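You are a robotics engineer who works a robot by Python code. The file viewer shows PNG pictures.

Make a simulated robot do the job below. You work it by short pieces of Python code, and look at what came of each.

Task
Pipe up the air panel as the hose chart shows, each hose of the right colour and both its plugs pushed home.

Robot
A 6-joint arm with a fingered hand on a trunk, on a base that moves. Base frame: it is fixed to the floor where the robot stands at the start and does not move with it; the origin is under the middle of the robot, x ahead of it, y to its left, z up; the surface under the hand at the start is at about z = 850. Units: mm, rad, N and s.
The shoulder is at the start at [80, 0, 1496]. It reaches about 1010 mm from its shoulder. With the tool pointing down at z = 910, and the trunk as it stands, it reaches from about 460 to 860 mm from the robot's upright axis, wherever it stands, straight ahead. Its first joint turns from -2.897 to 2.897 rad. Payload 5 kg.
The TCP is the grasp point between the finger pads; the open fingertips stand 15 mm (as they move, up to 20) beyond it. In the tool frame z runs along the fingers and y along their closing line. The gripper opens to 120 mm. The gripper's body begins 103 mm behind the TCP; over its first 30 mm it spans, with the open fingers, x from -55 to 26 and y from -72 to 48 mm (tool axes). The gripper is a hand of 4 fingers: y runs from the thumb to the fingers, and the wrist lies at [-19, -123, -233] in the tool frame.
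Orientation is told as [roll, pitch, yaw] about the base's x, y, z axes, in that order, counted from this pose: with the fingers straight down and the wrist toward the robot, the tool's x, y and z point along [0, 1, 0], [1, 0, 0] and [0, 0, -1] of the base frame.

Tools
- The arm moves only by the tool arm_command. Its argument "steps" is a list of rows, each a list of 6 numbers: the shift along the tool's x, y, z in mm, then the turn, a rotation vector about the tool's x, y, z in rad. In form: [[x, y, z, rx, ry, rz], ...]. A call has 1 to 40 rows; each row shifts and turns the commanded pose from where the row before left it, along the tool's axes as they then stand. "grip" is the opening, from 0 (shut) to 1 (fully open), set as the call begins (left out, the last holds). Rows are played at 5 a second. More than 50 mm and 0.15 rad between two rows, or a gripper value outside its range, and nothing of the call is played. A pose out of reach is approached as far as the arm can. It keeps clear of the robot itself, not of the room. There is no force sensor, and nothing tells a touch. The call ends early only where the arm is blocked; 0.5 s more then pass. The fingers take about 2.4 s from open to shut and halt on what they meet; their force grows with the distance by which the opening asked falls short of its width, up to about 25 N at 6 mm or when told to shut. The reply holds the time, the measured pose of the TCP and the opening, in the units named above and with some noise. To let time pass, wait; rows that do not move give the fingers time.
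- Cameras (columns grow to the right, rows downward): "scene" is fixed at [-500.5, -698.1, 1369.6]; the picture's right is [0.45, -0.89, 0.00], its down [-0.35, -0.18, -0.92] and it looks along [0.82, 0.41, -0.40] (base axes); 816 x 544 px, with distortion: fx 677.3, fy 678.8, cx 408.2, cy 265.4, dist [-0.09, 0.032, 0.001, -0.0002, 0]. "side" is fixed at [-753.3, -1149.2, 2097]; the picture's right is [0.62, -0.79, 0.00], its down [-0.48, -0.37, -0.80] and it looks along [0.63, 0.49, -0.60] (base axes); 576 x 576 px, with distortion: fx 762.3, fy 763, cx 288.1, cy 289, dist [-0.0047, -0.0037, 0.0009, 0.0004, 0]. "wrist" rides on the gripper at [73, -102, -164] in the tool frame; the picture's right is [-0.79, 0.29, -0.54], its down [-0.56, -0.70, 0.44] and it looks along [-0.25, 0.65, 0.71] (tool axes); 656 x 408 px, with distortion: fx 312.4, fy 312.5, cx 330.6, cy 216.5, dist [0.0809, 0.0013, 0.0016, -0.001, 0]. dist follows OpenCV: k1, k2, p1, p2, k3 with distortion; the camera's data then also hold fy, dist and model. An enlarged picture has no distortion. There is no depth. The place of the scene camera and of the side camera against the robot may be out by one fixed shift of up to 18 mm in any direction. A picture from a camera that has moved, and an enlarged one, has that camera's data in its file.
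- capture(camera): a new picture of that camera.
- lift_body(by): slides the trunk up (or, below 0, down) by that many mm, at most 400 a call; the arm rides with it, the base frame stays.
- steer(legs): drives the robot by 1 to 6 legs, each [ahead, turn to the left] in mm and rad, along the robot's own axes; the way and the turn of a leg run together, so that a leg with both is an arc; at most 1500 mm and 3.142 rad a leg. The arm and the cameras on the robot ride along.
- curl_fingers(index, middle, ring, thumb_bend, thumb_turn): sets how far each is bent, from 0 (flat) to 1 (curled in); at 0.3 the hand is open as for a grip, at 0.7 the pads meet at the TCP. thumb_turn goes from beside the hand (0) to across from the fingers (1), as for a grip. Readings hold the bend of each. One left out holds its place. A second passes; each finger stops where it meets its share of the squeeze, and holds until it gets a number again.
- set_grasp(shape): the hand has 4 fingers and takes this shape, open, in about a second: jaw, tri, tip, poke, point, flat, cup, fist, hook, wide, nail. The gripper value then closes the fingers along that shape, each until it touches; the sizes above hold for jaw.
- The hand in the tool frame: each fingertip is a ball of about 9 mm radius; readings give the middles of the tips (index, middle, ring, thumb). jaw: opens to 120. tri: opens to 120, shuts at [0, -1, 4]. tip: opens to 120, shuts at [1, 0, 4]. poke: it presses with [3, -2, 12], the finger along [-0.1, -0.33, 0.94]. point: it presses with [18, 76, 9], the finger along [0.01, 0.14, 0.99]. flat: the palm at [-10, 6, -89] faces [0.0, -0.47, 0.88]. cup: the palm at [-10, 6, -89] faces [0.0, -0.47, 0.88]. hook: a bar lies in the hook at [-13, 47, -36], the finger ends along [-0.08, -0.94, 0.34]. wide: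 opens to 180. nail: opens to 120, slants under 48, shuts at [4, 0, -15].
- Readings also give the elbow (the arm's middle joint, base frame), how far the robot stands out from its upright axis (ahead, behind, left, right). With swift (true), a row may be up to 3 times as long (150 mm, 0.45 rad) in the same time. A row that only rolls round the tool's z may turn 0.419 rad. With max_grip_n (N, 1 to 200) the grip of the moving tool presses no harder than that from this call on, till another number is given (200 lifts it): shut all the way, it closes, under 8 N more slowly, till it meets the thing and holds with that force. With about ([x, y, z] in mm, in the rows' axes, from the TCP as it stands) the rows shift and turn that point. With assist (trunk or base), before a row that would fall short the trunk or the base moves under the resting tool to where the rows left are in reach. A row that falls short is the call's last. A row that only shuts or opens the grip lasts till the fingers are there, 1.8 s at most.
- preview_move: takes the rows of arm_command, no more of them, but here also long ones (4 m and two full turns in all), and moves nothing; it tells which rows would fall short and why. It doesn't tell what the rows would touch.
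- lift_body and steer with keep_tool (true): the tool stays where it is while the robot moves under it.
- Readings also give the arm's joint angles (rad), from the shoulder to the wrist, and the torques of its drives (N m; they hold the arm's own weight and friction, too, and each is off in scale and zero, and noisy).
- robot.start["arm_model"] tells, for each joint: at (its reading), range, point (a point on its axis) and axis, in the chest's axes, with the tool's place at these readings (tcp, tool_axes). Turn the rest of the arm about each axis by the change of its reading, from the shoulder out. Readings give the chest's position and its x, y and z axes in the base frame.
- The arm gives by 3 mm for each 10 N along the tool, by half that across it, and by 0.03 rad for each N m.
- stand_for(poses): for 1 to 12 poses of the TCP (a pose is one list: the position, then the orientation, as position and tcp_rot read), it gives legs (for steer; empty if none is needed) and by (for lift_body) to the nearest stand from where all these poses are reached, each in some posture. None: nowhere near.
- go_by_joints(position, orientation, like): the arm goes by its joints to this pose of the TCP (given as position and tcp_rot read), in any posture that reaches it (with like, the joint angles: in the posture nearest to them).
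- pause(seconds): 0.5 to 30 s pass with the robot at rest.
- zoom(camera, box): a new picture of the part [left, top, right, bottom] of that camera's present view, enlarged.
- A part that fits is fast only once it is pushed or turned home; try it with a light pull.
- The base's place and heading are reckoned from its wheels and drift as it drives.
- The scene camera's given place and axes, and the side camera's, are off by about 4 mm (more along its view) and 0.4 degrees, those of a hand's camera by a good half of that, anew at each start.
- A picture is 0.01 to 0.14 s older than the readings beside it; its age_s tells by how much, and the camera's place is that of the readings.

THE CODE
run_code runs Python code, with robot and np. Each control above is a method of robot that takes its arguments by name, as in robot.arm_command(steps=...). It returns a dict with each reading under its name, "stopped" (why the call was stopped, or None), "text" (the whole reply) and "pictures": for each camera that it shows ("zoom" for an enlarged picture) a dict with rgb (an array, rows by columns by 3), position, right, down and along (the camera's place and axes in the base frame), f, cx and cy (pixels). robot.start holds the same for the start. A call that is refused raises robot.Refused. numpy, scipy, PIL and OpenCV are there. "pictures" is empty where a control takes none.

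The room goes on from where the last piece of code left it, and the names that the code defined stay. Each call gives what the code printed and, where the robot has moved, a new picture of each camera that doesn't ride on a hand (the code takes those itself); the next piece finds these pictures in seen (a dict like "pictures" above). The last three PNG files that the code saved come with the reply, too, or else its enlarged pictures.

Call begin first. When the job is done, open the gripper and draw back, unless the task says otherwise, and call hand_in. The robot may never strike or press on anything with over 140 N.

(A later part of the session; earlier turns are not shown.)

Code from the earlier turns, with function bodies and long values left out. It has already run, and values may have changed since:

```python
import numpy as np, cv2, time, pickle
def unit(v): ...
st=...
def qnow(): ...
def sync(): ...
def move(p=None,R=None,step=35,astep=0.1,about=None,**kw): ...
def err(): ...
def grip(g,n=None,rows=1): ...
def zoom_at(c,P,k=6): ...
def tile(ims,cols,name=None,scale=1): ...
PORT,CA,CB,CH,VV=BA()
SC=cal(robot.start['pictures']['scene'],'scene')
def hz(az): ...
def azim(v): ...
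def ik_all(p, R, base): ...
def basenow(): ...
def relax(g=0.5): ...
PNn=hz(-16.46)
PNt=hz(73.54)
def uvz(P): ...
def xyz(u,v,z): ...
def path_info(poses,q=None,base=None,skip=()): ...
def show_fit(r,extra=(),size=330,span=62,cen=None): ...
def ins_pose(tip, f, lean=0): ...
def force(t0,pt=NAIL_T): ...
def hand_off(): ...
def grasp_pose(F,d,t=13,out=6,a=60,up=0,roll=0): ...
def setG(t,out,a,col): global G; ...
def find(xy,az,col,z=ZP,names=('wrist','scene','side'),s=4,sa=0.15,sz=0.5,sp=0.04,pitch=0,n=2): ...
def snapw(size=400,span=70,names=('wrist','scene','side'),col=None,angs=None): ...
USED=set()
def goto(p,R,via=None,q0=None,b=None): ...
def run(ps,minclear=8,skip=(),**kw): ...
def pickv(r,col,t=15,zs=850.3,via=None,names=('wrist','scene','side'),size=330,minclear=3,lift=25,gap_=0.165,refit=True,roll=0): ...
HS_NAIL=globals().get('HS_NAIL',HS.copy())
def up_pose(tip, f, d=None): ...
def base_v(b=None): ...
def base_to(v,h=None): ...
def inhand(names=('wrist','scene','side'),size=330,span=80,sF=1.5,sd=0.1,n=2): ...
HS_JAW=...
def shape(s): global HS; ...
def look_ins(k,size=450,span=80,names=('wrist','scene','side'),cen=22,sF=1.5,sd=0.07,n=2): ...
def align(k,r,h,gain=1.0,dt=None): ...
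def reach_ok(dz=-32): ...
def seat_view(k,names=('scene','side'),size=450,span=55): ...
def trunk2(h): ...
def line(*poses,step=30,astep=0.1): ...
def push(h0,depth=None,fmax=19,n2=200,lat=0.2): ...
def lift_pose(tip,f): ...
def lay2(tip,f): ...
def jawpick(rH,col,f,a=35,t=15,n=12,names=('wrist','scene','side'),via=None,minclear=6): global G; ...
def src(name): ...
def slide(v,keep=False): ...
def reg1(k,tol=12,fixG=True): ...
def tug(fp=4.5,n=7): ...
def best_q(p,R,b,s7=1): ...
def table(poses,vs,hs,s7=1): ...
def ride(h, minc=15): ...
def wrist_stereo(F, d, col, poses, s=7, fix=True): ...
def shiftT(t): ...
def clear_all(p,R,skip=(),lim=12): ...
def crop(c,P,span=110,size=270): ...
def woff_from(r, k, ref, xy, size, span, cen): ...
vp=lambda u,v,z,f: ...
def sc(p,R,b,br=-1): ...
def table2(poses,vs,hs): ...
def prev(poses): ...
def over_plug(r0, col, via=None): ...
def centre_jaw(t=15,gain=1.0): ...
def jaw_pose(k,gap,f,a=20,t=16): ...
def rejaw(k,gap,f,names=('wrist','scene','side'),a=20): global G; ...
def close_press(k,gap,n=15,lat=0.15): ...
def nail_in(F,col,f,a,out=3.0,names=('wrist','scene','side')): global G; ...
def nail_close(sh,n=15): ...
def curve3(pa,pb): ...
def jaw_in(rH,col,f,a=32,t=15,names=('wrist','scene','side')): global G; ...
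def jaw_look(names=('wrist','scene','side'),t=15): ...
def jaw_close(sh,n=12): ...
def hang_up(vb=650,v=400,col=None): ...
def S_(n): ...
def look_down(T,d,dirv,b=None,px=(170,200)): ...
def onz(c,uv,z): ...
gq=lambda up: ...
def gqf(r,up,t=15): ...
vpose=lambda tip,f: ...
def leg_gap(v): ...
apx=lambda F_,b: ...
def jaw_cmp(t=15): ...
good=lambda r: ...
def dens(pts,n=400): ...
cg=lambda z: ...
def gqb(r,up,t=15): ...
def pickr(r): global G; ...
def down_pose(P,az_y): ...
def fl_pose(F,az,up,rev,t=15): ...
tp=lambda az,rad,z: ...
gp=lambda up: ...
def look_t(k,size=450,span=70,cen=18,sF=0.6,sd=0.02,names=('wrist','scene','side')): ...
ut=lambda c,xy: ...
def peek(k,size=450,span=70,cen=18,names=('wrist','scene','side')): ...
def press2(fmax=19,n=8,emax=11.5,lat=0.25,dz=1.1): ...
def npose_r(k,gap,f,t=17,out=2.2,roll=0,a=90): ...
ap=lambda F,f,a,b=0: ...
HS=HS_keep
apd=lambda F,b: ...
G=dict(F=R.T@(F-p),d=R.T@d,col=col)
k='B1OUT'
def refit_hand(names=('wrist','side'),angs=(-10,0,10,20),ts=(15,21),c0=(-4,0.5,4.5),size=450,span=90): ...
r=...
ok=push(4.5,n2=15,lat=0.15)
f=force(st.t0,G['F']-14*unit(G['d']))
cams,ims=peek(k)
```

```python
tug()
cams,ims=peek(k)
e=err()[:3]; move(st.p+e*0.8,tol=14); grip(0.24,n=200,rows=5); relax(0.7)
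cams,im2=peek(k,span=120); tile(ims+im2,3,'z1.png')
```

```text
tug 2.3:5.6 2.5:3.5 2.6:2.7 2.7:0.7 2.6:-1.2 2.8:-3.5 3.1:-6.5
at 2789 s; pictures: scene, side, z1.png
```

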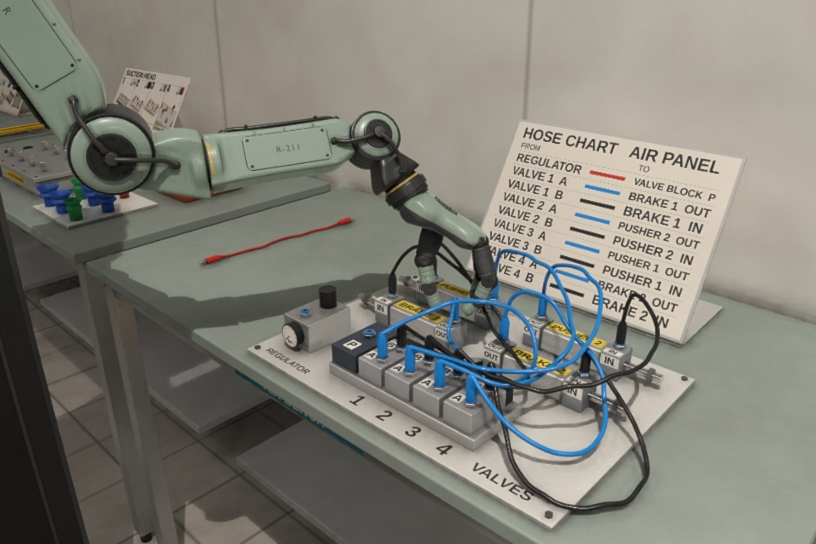

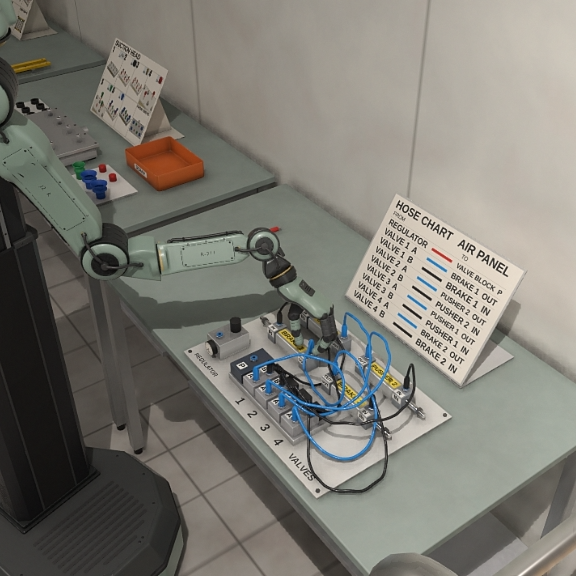

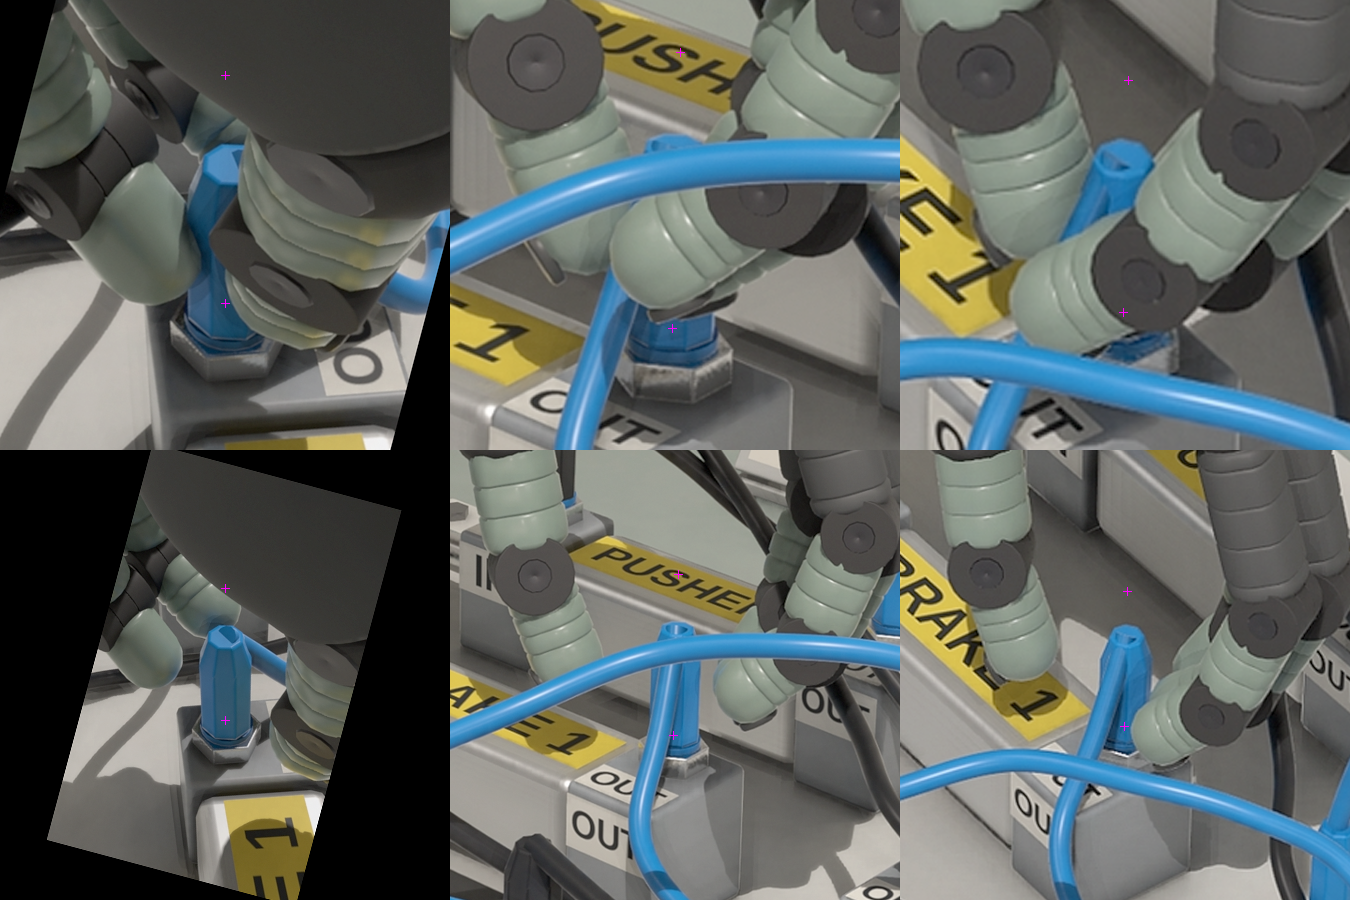

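```python
move(st.p+[0,0,25]-hz(-160)*3,step=9); move(st.p+[0,0,60],step=18); move(st.p+[0,0,80],step=25); USED.add(k)
ims=seat_view(k)
zr=zoom_at('scene',xyz(20,120,915),4); zs_=zoom_at('side',xyz(20,120,915),4)
tile(ims,2,'z1.png'); tile([zr,zs_],2,'z2.png')
```

```text
at 2792 s; pictures: scene, side, z1.png, z2.png
```

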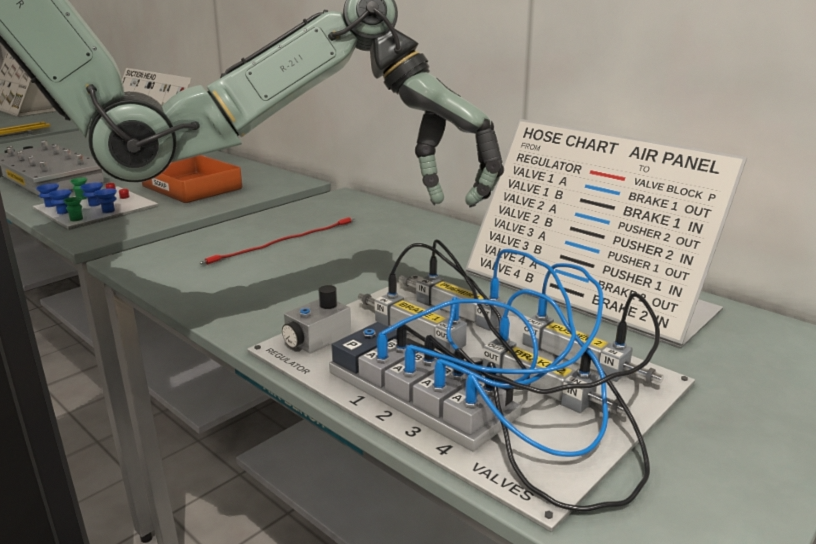

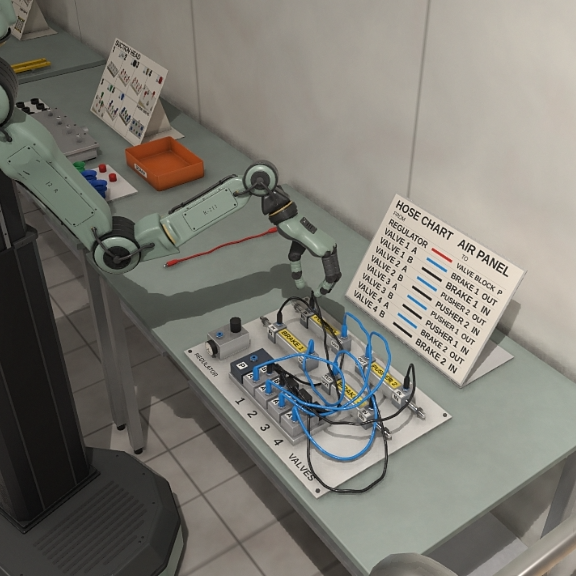

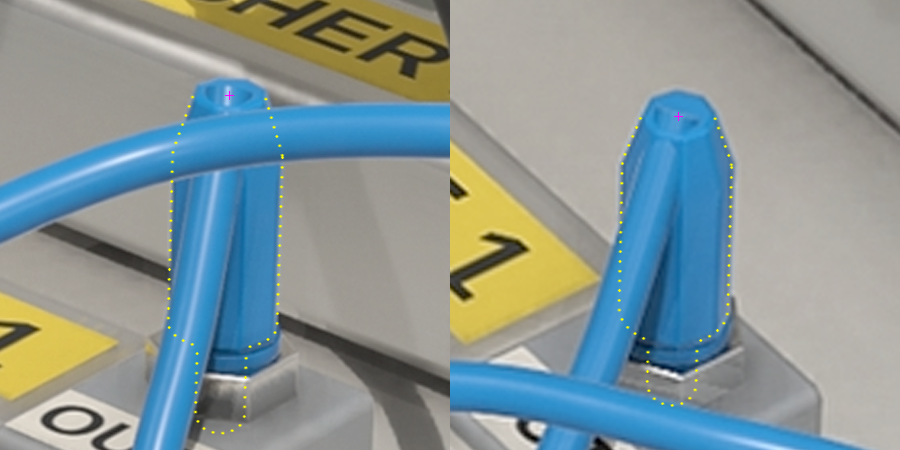

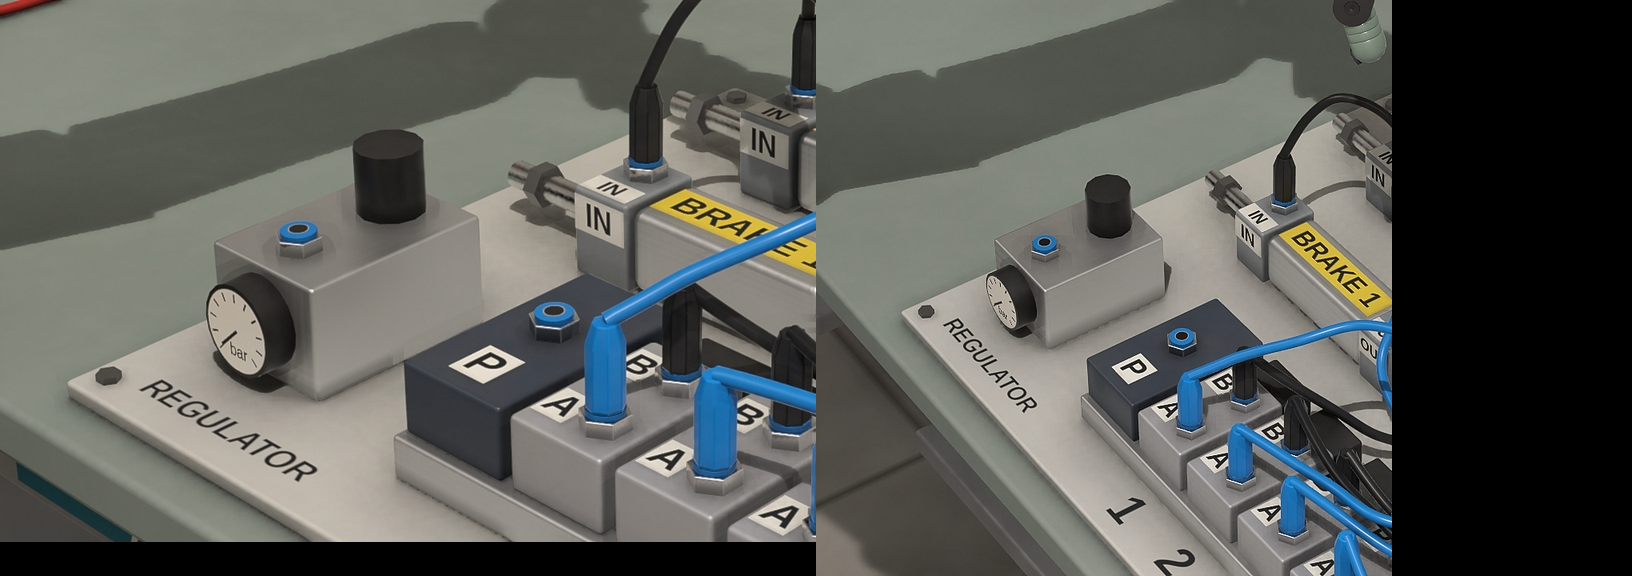

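```python
col='red'
rF=find(xyz(90,585,0)[:2],163,col,names=('scene','side'),s=6,sa=0.15,n=3)
rB=find(xyz(460,565,0)[:2],-17,col,names=('scene','side'),s=8,sa=0.25,n=4)
print(uvz(rF['F']),uvz(rB['F']))
tile(show_fit(rF,size=400,span=110)+show_fit(rB,size=400,span=110),4,'z1.png')
Gk=dict(G); HSk=HS
HS=HS_NAIL; setG(16,1.5,90,col)
for kk in ('P','REG'):
    for f in (-70,-50,-30,-10,10):
        p,R=ins_pose(PORT[kk]-[0,0,14],f); print(kk,'nail',f,clear_all(p,R,skip=(kk,),lim=14))
HS=HS_JAW; G=dict(Gk)
for kk in ('P','REG'):
    for f in (-200,-180,-160,-130,-100,-70):
        p,R=up_pose(PORT[kk]-[0,0,14],f); print(kk,'jaw',f,clear_all(p,R,skip=(kk,),lim=25)[:5])
HS=HSk
```

```text
found [434.4  213.03 856.88] az 161.0 pitch -1.2 [(159, 168), (157, 161)]
found [773.79  84.18 856.97] az -22.5 pitch 1.1 [(140, 144), (16, 16)]
[ 84.3  582.56 856.88] [446.3  555.16 856.97]
P nail -70 [('box1', 3, 12.9), ('box2', 7, 5.9), ('box3', 13, 11.9), ('box4', 7, 3.7)]
P nail -50 [('box1', 3, 12.9), ('box2', 7, 9.8)]
P nail -30 [('box1', 3, 12.9), ('1A', 22, 4.8), ('1B', 3, 12.6)]
P nail -10 [('table', 17, 8.1), ('box1', 6, 10.2), ('1A', 5, -10.2), ('1B', 3, 2.9)]
P nail 10 [('table', 17, -6.1), ('box0', 17, 8.4), ('box1', 14, 7.7), ('box5', 17, -11.1), ('1A', 6, -10.1), ('1B', 22, -7.6), ('2A', 14, 4.6)]
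REG nail -70 [('box2', 2, 12.2), ('box4', 21, -6.5)]
REG nail -50 [('box2', 2, 13.0), ('box4', 21, 2.5)]
REG nail -30 [('box2', 0, 13.2), ('box4', 0, 9.4)]
REG nail -10 [('box2', 0, 13.2), ('box4', 1, 13.0)]
REG nail 10 [('table', 17, -6.2), ('box2', 2, 12.3), ('box4', 20, 6.6), ('box5', 17, -11.2)]
P jaw -200 [('box1', 0, 11.9), ('1A', 11, 21.8), ('1B', 2, 16.2)]
P jaw -180 [('box1', 0, 11.9), ('1A', 11, 17.2), ('1B', 9, 14.9)]
P jaw -160 [('box1', 0, 11.9), ('1A', 10, 19.9), ('1B', 11, 11.7)]
P jaw -130 [('box1', 0, 11.9), ('1A', 10, 24.2), ('1B', 10, 11.4)]
P jaw -100 [('box1', 0, 11.9), ('1B', 10, 14.9)]
P jaw -70 [('box1', 0, 11.9)]
REG jaw -200 [('box2', 0, 11.7), ('box3', 8, 21.8), ('box4', 0, 2.4)]
REG jaw -180 [('box2', 0, 11.7), ('box3', 8, 23.8), ('box4', 2, -2.2)]
REG jaw -160 [('box2', 0, 11.7), ('box3', 1, 20.9), ('box4', 0, -4.3)]
REG jaw -130 [('box2', 0, 11.7), ('box3', 1, 18.6), ('box4', 0, -4.2)]
REG jaw -100 [('box2', 0, 11.7), ('box3', 1, 18.1), ('box4', 2, -2.5)]
REG jaw -70 [('box2', 0, 11.7), ('box3', 1, 18.3), ('box4', 8, -4.5)]
at 2792 s; pictures: z1.png
```

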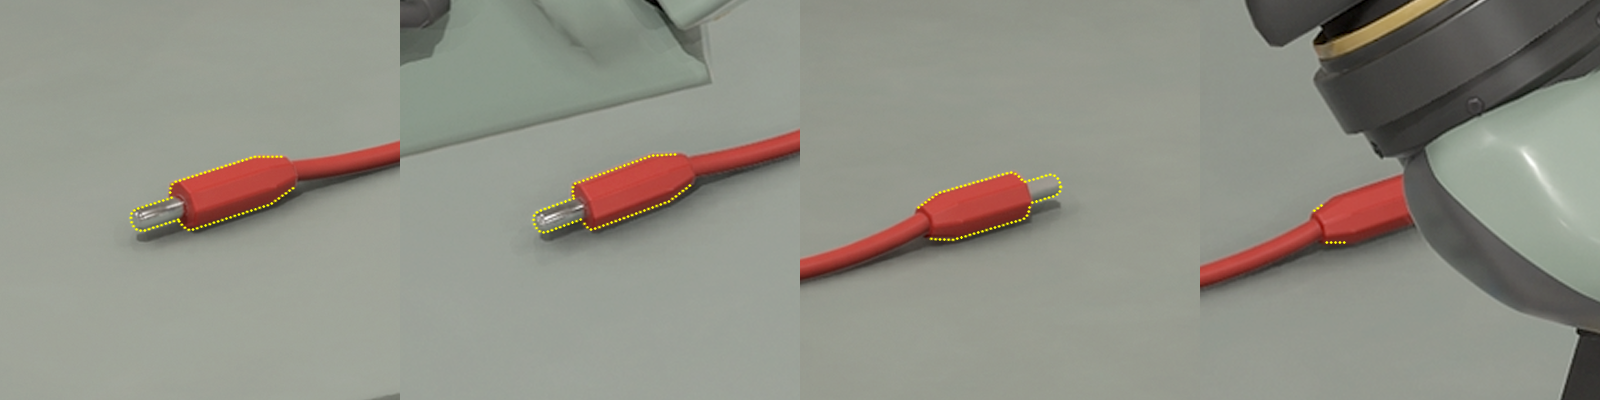

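```python
azB=azim(rB['d'])
for u,azx in ((446,azB),(380,azB),(310,azB),(250,azB),(310,20),(310,60)):
    Fx=xyz(u,555,856.7); gp_=lambda up:grasp_pose(Fx,hz(azx),15,2.9,90,up=up)
    print('u',u,'az',azx); table2([gp_(0),gp_(100)],[400,500,600,700,790],[1250,1350,1450,1556])
```

```text
u 446 az -22.48273226999271
        1250   1350   1450   1556
400    -9.00  -9.00  -9.00  -9.00
500    -9.00  -9.00  -9.00  -9.00
600    -9.00  -9.00  -9.00  -9.00
700    -9.00  -9.00  -9.00  -9.00
790    -9.00  -9.00  -9.00  -9.00
u 380 az -22.48273226999271
        1250   1350   1450   1556
400    -9.00  -9.00  -9.00  -9.00
500    -9.00  -9.00  -9.00  -9.00
600    -9.00  -9.00  -9.00  -9.00
700    -9.00  -9.00  -9.00  -9.00
790    -9.00  -9.00  -9.00  -9.00
u 310 az -22.48273226999271
        1250   1350   1450   1556
400    -0.22  -9.00  -9.00  -9.00
500    -0.21  -0.04  -9.00  -9.00
600    -0.14   0.03  -9.00  -9.00
700    -0.05  -9.00  -9.00  -9.00
790     0.14  -9.00  -9.00  -9.00
u 250 az -22.48273226999271
        1250   1350   1450   1556
400    -0.40  -0.24  -9.00  -9.00
500    -0.40  -0.21  -0.00  -9.00
600    -0.44  -0.13   0.07  -9.00
700    -0.40  -0.01   0.17  -9.00
790    -0.30   0.12  -9.00  -9.00
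u 310 az 20
        1250   1350   1450   1556
400    -0.47  -0.05   0.34  -9.00
500    -0.48  -0.13   0.37  -9.00
600    -0.41  -0.13   0.37  -9.00
700    -0.36  -0.07   0.39  -9.00
790    -0.34   0.08   0.01  -9.00
u 310 az 60
        1250   1350   1450   1556
400    -0.49  -0.27   0.22   0.18
500    -0.51  -0.23   0.20   0.25
600    -0.47  -0.18   0.24   0.09
700    -0.38  -0.14   0.36  -9.00
790    -0.27   0.03   0.16  -9.00
at 2792 s; pictures: none, as the robot has not moved
```

```python
gpF=lambda up:grasp_pose(rF['F'],hz(azim(rF['d'])),15,2.9,90,up=up)
endp=lambda up,u=-10,v=330,a=-165:grasp_pose(xyz(u,v,856.7),hz(a),15,2.9,90,up=up)
print('pinch'); table2([gpF(0),gpF(150)],[350,425,500],[1400,1480,1556])
for (u,v,a) in ((-10,330,-165),(0,350,-175),(20,330,180)):
    print('end',u,v,a); table2([endp(0,u,v,a),endp(60,u,v,a)],[250,350,425,500],[1400,1480,1556])
print(base_v(),qnow())
```

```text
pinch
        1400   1480   1556
350    -0.13   0.15   0.26
425    -0.14   0.14   0.35
500    -0.11   0.10   0.26
end -10 330 -165
        1400   1480   1556
250    -0.22  -0.04   0.13
350    -0.36  -0.19  -0.00
425    -0.44  -0.26  -0.07
500    -0.49  -0.30  -0.10
end 0 350 -175
        1400   1480   1556
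250    -0.11   0.07   0.24
350    -0.26  -0.08   0.10
425    -0.34  -0.17   0.02
500    -0.40  -0.22  -0.03
end 20 330 180
        1400   1480   1556
250    -0.10   0.08   0.25
350    -0.23  -0.06   0.12
425    -0.31  -0.14   0.05
500    -0.35  -0.18   0.01
431.9766298458665 [-0.87  0.4   0.    1.67 -0.43 -1.55  0.3 ]
at 2792 s; pictures: none, as the robot has not moved
```

```python
def tract(pts,T0=(415,558),L=330):
    T=np.array(T0,float); P=np.array(pts[0],float)
    for q in pts[1:]:
        for x in np.linspace(P,np.array(q,float),60):
            e=T-x
            if np.linalg.norm(e)>L: T=x+e/np.linalg.norm(e)*L
        P=np.array(q,float)
    e=(T-P)/np.linalg.norm(T-P); return T+31*e,np.degrees(np.arctan2(e[1],e[0]))-16.5
for e_ in ((30,320),(0,340),(-20,380),(50,300)):
    Ff,azf=tract([(84,583),e_]); print(e_,Ff,round(azf))
    Fx=xyz(Ff[0],Ff[1],856.7); gp_=lambda up:grasp_pose(Fx,hz(azf),15,2.9,90,up=up)
    table2([gp_(0),gp_(100)],[350,450,550,650],[1350,1400,1450,1500])
    print('  end',[ (bv,sc(*endp(0,e_[0],e_[1],178),base_to(bv,1556)[0])) for bv in (250,300,350)])
```

```text
(30, 320) [323.3  530.47] 19
        1350   1400   1450   1500
350     0.02   0.24   0.19  -9.00
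450    -0.08   0.17   0.39   0.02
550    -0.10   0.14   0.40   0.13
650    -0.05   0.20   0.37  -9.00
  end [(250, 0.34), (300, 0.33), (350, 0.28)]
(0, 340) [306.56 530.64] 15
        1350   1400   1450   1500
350    -0.01   0.17   0.27  -9.00
450    -0.11   0.13   0.32   0.17
550    -0.14   0.10   0.36   0.26
650    -0.10   0.14   0.40   0.12
  end [(250, 0.31), (300, 0.34), (350, 0.28)]
(-20, 380) [304.54 538.09] 9
        1350   1400   1450   1500
350     0.04   0.13   0.02  -9.00
450    -0.06   0.17   0.28  -9.00
550    -0.10   0.15   0.36   0.11
650    -0.07   0.18   0.39  -9.00
  end [(250, 0.29), (300, 0.31), (350, 0.33)]
(50, 300) [330.11 527.72] 23
        1350   1400   1450   1500
350     0.01   0.27   0.22  -9.00
450    -0.09   0.16   0.41   0.05
550    -0.10   0.14   0.40   0.13
650    -0.05   0.21   0.35  -9.00
  end [(250, 0.38), (300, 0.32), (350, 0.27)]
at 2792 s; pictures: none, as the robot has not moved
```

```python
shape('nail'); grip(0.165,n=200,rows=3)
run(line((st.p+120*PNt+[0,0,20],st.R)))
slide(360)
r0=rF; gp=lambda up:grasp_pose(r0['F'],hz(azim(r0['d'])),15,2.9,90,up=up)
r,t=over_plug(r0,col,via=[gp(170)])
tile(show_fit(r,size=400,span=90),1,'z1.png')
```

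```text
{'ok': True, 'n': 5, 'q': array([-1.09,  0.33,  0.  ,  1.85, -0.55, -1.74,  0.42]), 'jump': 0.05, 'clear': (162.4, 'B1OUT', 0, 0), 'score': 0.24}
[-74.9, 117.3, -1.751] None 
{'ok': True, 'n': 35, 'q': array([-1.7 ,  0.24,  0.  ,  1.37,  0.6 , -1.35, -1.2 ]), 'jump': 0.08, 'clear': (69.6, 'table', 0, 34), 'score': 0.24}
found [443.97 212.4  856.39] az 162.0 pitch 0.1 [(143, 146)]
drift [-9.58  0.63  0.  ]
at 2808 s; pictures: scene, side, z1.png
```

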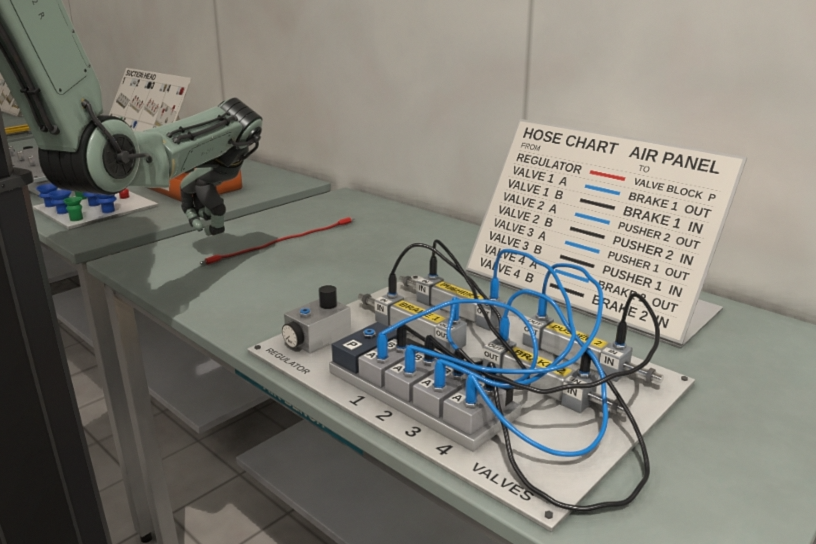

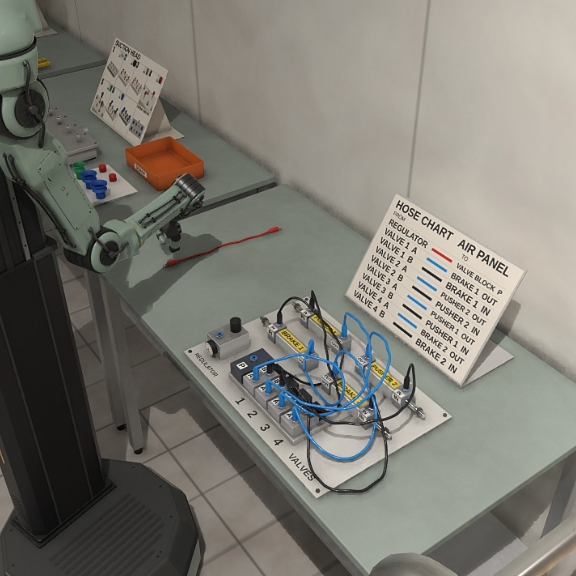

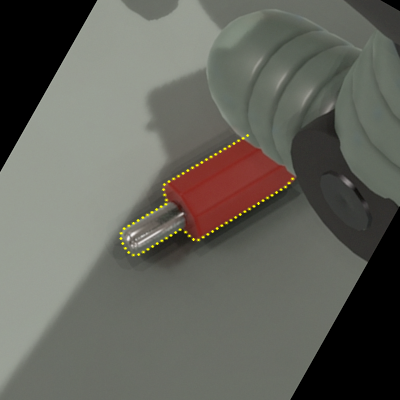

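```python
shiftT(t); r['F']+=t
ims=pickv(r,col,via=[],names=('wrist',),lift=15)
grip(0,n=12,rows=1)
tile(ims,2,'z1.png'); print(st.r['fingertips'])
ps=line(endp(15,60,470,170),endp(12,25,330,180)); print(path_info(ps))
```

```text
{'ok': True, 'n': 2, 'q': array([-1.7 ,  0.3 ,  0.  ,  1.16,  0.63, -1.23, -1.31]), 'jump': 0.14, 'clear': (23.4, 'table', 0, 1), 'score': 0.28}
found [435.   211.85 856.96] az 163.9 pitch 1.7 [(99, 114)]
touch at -1.7 [-0.41 -0.2   1.1 ] [-0.21  0.46  4.01]
width 11.3 8.4
{'t': 13.5, 'out': -1.1, 'a': 85.5, 'yaw': -1.3} [(104, 124)] y -2.2 w 7.0 t 2817.6
[[4.1, 11.9, -15.2], [-11.4, -2.0, -68.4], [-33.5, -5.1, -78.1], [3.3, -14.3, -16.9]]
{'ok': True, 'n': 9, 'q': array([-1.19,  0.15,  0.  ,  1.31,  0.59, -1.73, -1.97]), 'margin': 0.27, 'jump': 0.08, 'clear': (11.4, 'table', 0, 8), 'sing': 1.28, 'score': 0.24}
at 2818 s; pictures: scene, side, z1.png
```

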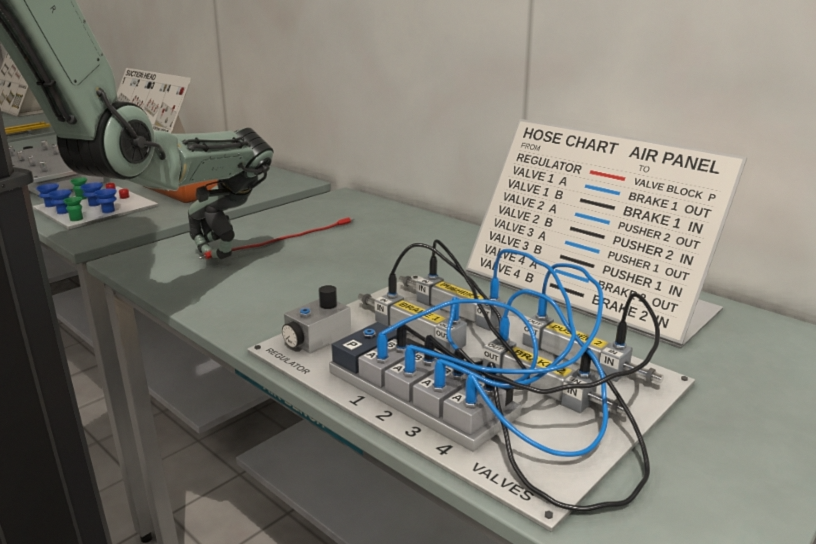

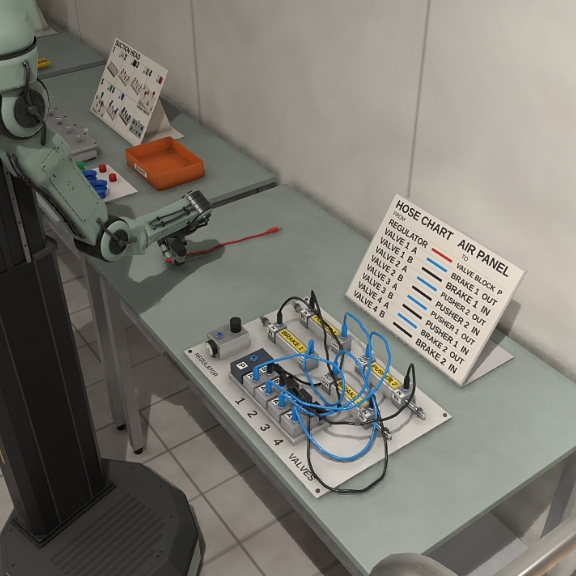

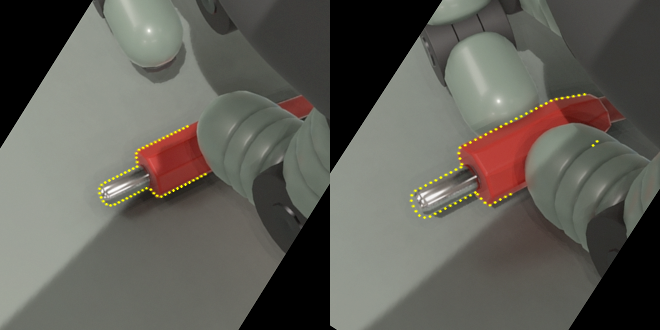

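```python
run(line(endp(15,60,470,172),endp(12,25,330,186),step=22),minclear=5)
relax(0.6); move(*endp(4,25,330,186),step=4); grip(0.18,n=200,rows=5); move(st.p+[0,0,30],step=10); move(st.p+[0,0,100],step=25)
Ff,azf=tract([(84,583),(25,330)])
rB=find(xyz(Ff[0],Ff[1],0)[:2],azf,col,names=('scene','side'),s=12,sa=0.3,n=4)
print(uvz(rB['F'])); tile(show_fit(rB,size=400,span=140),2,'z1.png')
```

```text
{'ok': True, 'n': 13, 'q': array([-1.21,  0.18,  0.  ,  1.28,  0.57, -1.77, -2.05]), 'jump': 0.06, 'clear': (11.4, 'table', 0, 12), 'score': 0.21}
Traceback (most recent call last):
  File "code505", line 2, in <module>
    relax(0.6); move(*endp(4,25,330,186),step=4); grip(0.18,n=200,rows=5); move(st.p+[0,0,30],step=10); move(st.p+[0,0,100],step=25)
                                                                                                        ~~~~^^^^^^^^^^^^^^^^^^^^^^^^
MoveErr: not reachable (False, 2, array([-1.21,  0.16,  0.  ,  1.59,  0.62, -2.01, -1.88]), np.float64(0.05205330885807635), np.float64(0.07948283346856777)) of 4
at 2825 s; pictures: scene, side
```

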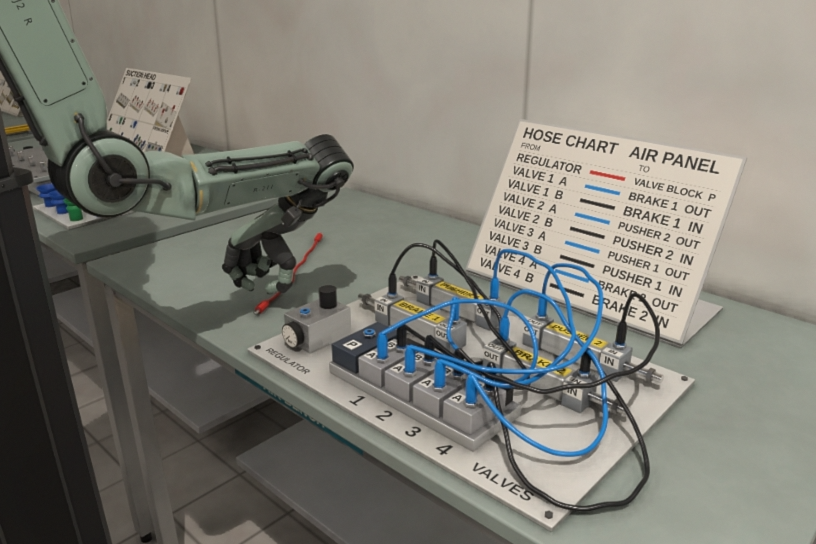

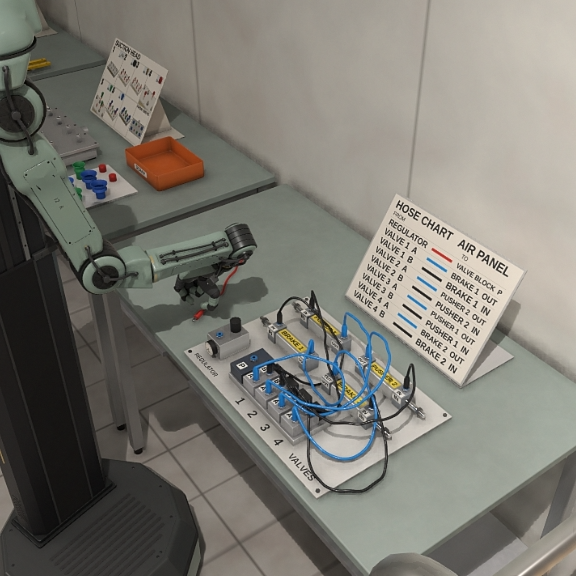

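```python
P_=onz(SC,(320.5,235),856.7); print(uvz(P_))
Ff,azf=tract([(84,583),(25,330)]); print(Ff,azf)
rB=find(P_[:2],azf,col,names=('scene',),s=5,sa=0.3,n=4)
print(uvz(rB['F'])); tile(show_fit(rB,size=500,span=140),1,'z1.png')
gp=lambda up:grasp_pose(rB['F'],hz(azim(rB['d'])),15,2.9,90,up=up)
table2([gp(0),gp(100)],[400,500,600,700],[1400,1450,1500])
mid=grasp_pose(xyz(140,430,856.7),hz(130),15,2.9,90,up=170)
print(path_info(goto(*mid,via=[(st.p+[0,0,30],st.R)])))
```

```text
[336.98 527.86 856.7 ]
[323.71 532.72] 17.662963284109182
found [658.07  90.25 856.46] az 21.1 pitch 0.5 [(89, 93)]
[333.6  528.19 856.46]
        1400   1450   1500
400     0.28   0.20  -9.00
500     0.21   0.34  -9.00
600     0.24   0.30  -9.00
700     0.35  -9.00  -9.00
{'ok': True, 'n': 13, 'q': array([-1.38,  0.17,  0.  ,  1.75,  0.5 , -1.51, -0.85]), 'margin': 0.1, 'jump': 0.1, 'clear': (63.4, 'table', 0, 0), 'sing': 1.51, 'score': 0.07}
at 2825 s; pictures: z1.png
```

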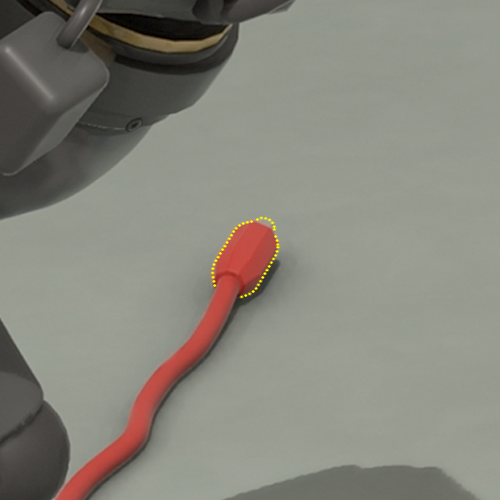

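```python
run(goto(*mid,via=[(st.p+[0,0,30],st.R)]))
mid2=grasp_pose(xyz(240,400,856.7),hz(70),15,2.9,90,up=170)
run(goto(*mid2))
slide(560); sync(); trunk2(1430)
rB=find(rB['F'][:2],azim(rB['d']),col,names=('scene','side'),s=4,sa=0.15,n=3); ims=show_fit(rB,size=400,span=90)
gp=lambda up:grasp_pose(rB['F'],hz(azim(rB['d'])),15,2.9,90,up=up)
print(path_info(goto(*gp(70),via=[gp(150)])))
tile(ims,2,'z1.png')
```

```text
{'ok': True, 'n': 13, 'q': array([-1.38,  0.17,  0.  ,  1.75,  0.5 , -1.51, -0.85]), 'jump': 0.1, 'clear': (63.4, 'table', 0, 0), 'score': 0.07}
{'ok': True, 'n': 13, 'q': array([-1.51,  0.22,  0.  ,  1.69, -0.16, -1.28,  0.25]), 'jump': 0.09, 'clear': (158.5, 'table', 0, 6), 'score': 0.37}
[-36.3, 318.9, -1.744] None 
trunk 1430 (0.12, 169.6)
found [657.14  89.68 856.75] az 21.1 pitch 0.2 [(86, 91), (114, 117)]
{'ok': True, 'n': 13, 'q': array([-1.51,  0.67,  0.  ,  1.04, -0.58, -1.42,  1.11]), 'margin': 0.39, 'jump': 0.09, 'clear': (69.5, 'table', 0, 12), 'sing': 1.42, 'score': 0.05}
at 2835 s; pictures: scene, side, z1.png
```

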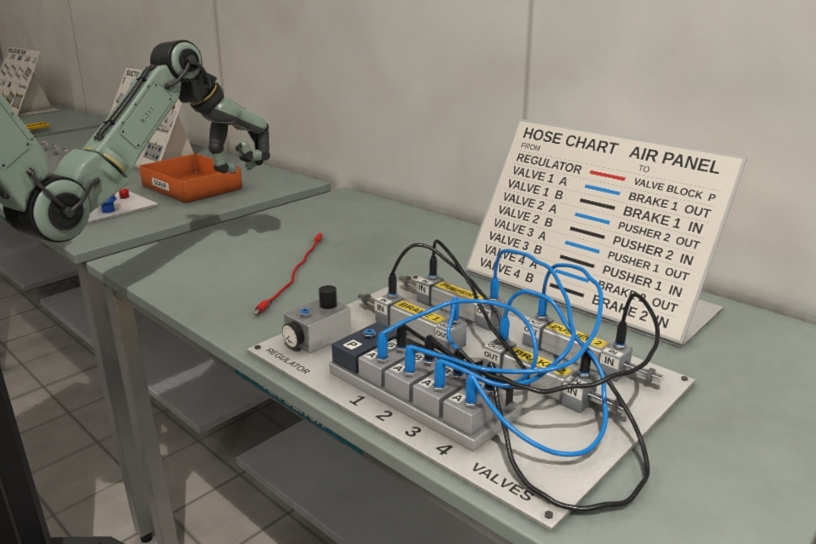

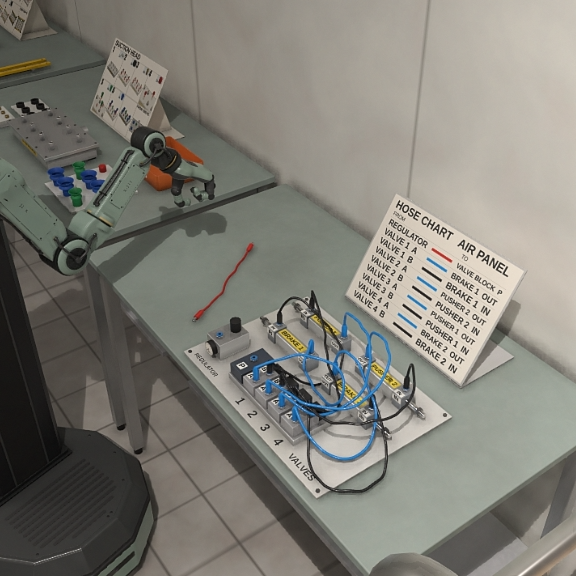

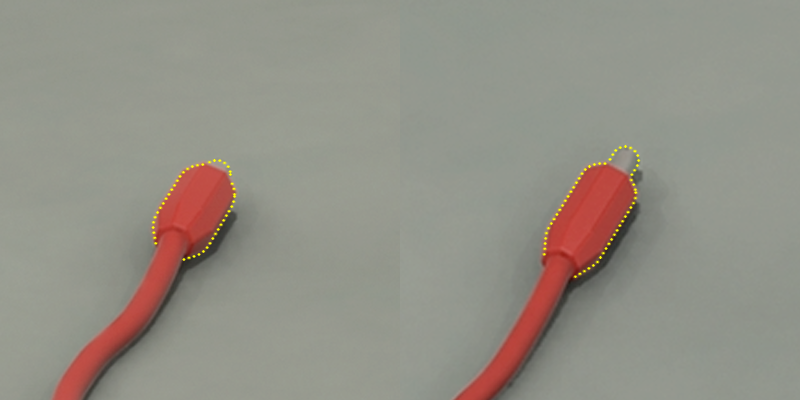

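```python
setG(15,1.5,90,col); k='REG'
for f in (-35,-25,-15):
    print(f,clear_all(*ins_pose(PORT[k]-[0,0,14],f),skip=(k,),lim=14))
    table2([ins_pose(PORT[k]-[0,0,14],f),ins_pose(PORT[k]+[0,0,60],f),ins_pose(PORT[k]+[0,0,50]-150*PNn-60*PNt,f)],[600,680,740,800],[1100,1150,1200,1250])
b=basenow(); bb=b[:3]+(1556,)
q0=[q for q in ik_all(*gp(140),bb) if q[5]<0][0]
v1=grasp_pose(xyz(160,430,856.7),hz(70),15,2.9,90,up=260)
for tgt in (ins_pose(xyz(-60,180,1260),-60),ins_pose(xyz(-150,100,1260),-50),ins_pose(xyz(-100,80,1260),-70)):
    ps=goto(*tgt,via=[v1],q0=q0,b=bb); i=path_info(ps,q0,bb); print({a:b_ for a,b_ in i.items() if a!='q'},i['q'])
    print('  ',[tuple(int(x) for x in uvz(p)) for p,R in ps[::3]])
```

```text
-35 [('box2', 0, 12.2), ('box4', 0, 8.0)]
        1100   1150   1200   1250
600     0.24   0.21   0.18   0.16
680     0.23   0.21   0.19   0.17
740     0.22   0.21   0.19   0.07
800     0.21   0.20   0.07  -0.07
-25 [('box2', 0, 12.2), ('box4', 0, 10.8)]
        1100   1150   1200   1250
600     0.13   0.09   0.05   0.02
680     0.10   0.07   0.04   0.02
740     0.08   0.05   0.03  -0.02
800     0.05   0.04  -0.06  -0.14
-15 [('box2', 0, 12.2), ('box4', 0, 13.7)]
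        1100   1150   1200   1250
600     0.02  -0.03  -0.08  -0.12
680    -0.04  -0.07  -0.11  -0.13
740    -0.08  -0.11  -0.13  -0.15
800    -0.13  -0.14  -9.00  -9.00
{'ok': True, 'n': 34, 'margin': 0.17, 'jump': 0.14, 'clear': (144.3, 'table', 0, 0), 'sing': 1.21, 'score': 0.04} [-0.09 -0.22  0.    2.39  1.3  -1.21 -2.48]
   [(308, 499, 989), (266, 458, 1017), (218, 430, 1056), (169, 413, 1096), (143, 379, 1103), (117, 334, 1110), (93, 294, 1126), (69, 260, 1149), (43, 230, 1179), (15, 206, 1214), (-16, 185, 1255), (-47, 172, 1292)]
{'ok': True, 'n': 35, 'margin': 0.35, 'jump': 0.15, 'clear': (144.3, 'table', 0, 0), 'sing': 1.31, 'score': 0.32} [ 0.29  0.05  0.    2.12  1.63 -1.65 -2.54]
   [(308, 499, 989), (266, 458, 1017), (218, 430, 1056), (169, 413, 1096), (136, 358, 1103), (99, 291, 1111), (64, 236, 1128), (30, 192, 1151), (-4, 157, 1179), (-41, 130, 1211), (-81, 109, 1246), (-122, 96, 1280)]
{'ok': True, 'n': 33, 'margin': 0.29, 'jump': 0.14, 'clear': (144.3, 'table', 0, 0), 'sing': 1.18, 'score': 0.26} [ 0.06 -0.09  0.    2.28  1.28 -1.18 -2.47]
   [(308, 499, 989), (266, 458, 1017), (218, 430, 1056), (169, 413, 1096), (145, 365, 1106), (119, 298, 1117), (92, 240, 1136), (61, 190, 1162), (25, 146, 1194), (-13, 111, 1229), (-60, 82, 1269)]
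at 2835 s; pictures: none, as the robot has not moved
```

```python
r,t=over_plug(rB,col,via=[gp(150)])
assert np.linalg.norm(t)<16
shiftT(t); r['F']+=t
ims=pickv(r,col,via=[],names=('wrist',),lift=25)
grip(0,n=12,rows=1)
ims+=inhand(size=330,span=70); print(hand_off())
tile(ims,5,'z1.png'); print(st.r['fingertips'])
```

```text
{'ok': True, 'n': 13, 'q': array([-1.51,  0.67,  0.  ,  1.04, -0.58, -1.42,  1.11]), 'jump': 0.09, 'clear': (69.5, 'table', 0, 12), 'score': 0.05}
found [653.73  78.66 856.57] az 19.4 pitch 0.1 [(148, 151)]
drift [ 3.41 11.02  0.  ]
{'ok': True, 'n': 2, 'q': array([-1.5 ,  0.68,  0.  ,  0.89, -0.6 , -1.31,  1.2 ]), 'jump': 0.1, 'clear': (23.4, 'table', 0, 1), 'score': 0.37}
found [658.62  89.8  857.01] az 20.4 pitch 0.7 [(124, 131)]
touch at -2.7 [ 1.08 -0.48  3.  ] [-1.78  0.02  4.53]
width 10.4 7.2
{'t': 15.5, 'out': 1.5, 'a': 88.6, 'yaw': -8.7} [(106, 118)] y -3.2 w 5.4 t 2850.4
G [ 18.8   -0.69 -12.28] a 91.6 yaw -2.7 [(95, 112), (27, 28), (5, 10)] w 5.3
{'t': 15.0, 'out': 3.8, 'a': 91.6, 'yaw': -2.7}
[[5.4, 10.6, -15.3], [-11.0, -2.6, -69.6], [-33.5, -4.9, -78.6], [3.1, -14.2, -16.7]]
at 2851 s; pictures: scene, side, z1.png
```

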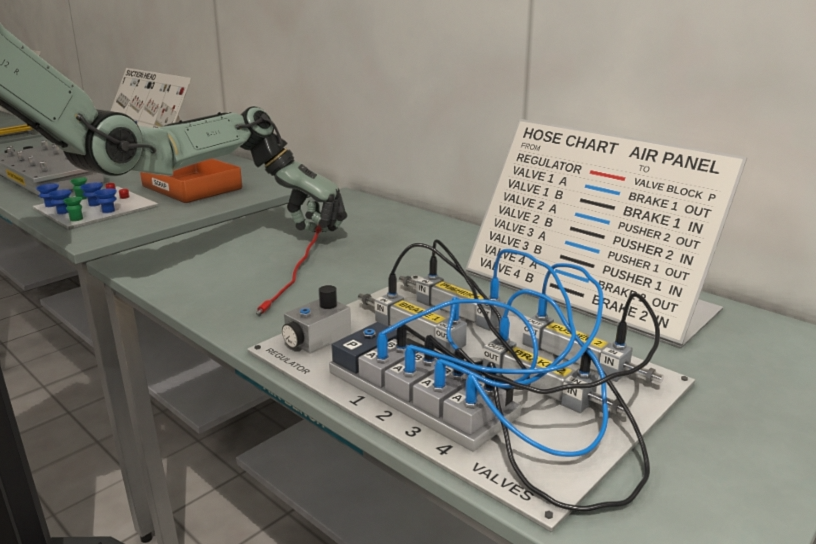

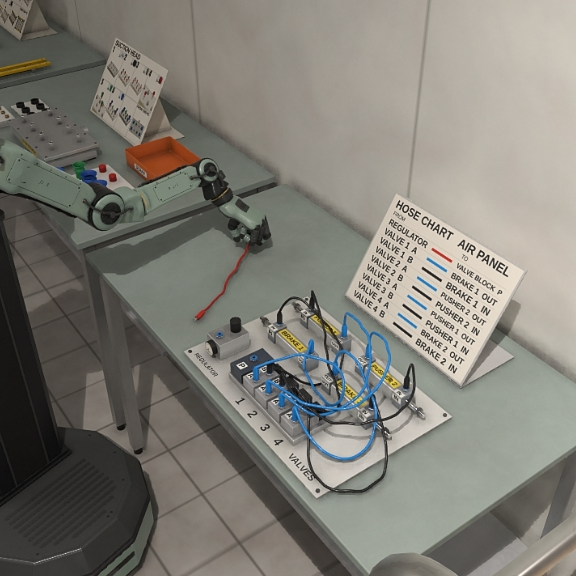

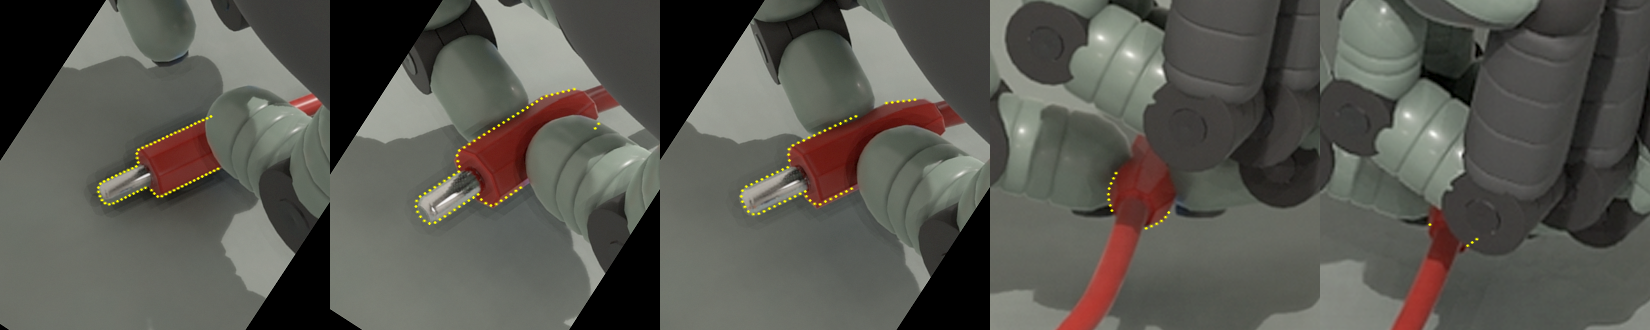

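```python
setG(15.5,1.6,89,col)
ride(1556)
v1=grasp_pose(xyz(160,450,856.7),hz(60),15,2.9,90,up=280)
run(goto(*v1))
ims=snapw(angs=(60,75),names=('wrist',))
zz=zoom_at('scene',st.p+[0,0,-40],4)
tile(ims+[zz],2,'z1.png'); print(st.r['fingertips'])
```

```text
ride clear (21.7, 'table', 0)
{'ok': True, 'n': 9, 'q': array([-1.2 ,  0.24,  0.  ,  2.02, -0.07, -1.63,  0.09]), 'jump': 0.15, 'clear': (155.8, 'table', 0, 0), 'score': 0.35}
{'t': 15.5, 'out': 0.5, 'a': 96.2, 'yaw': 1.4} [(118, 128)] y -1.0 w 6.0 t 2855.5
[[5.8, 10.9, -14.8], [-11.0, -2.6, -69.6], [-33.5, -4.9, -78.6], [3.1, -16.0, -16.4]]
at 2858 s; pictures: scene, side, z1.png
```

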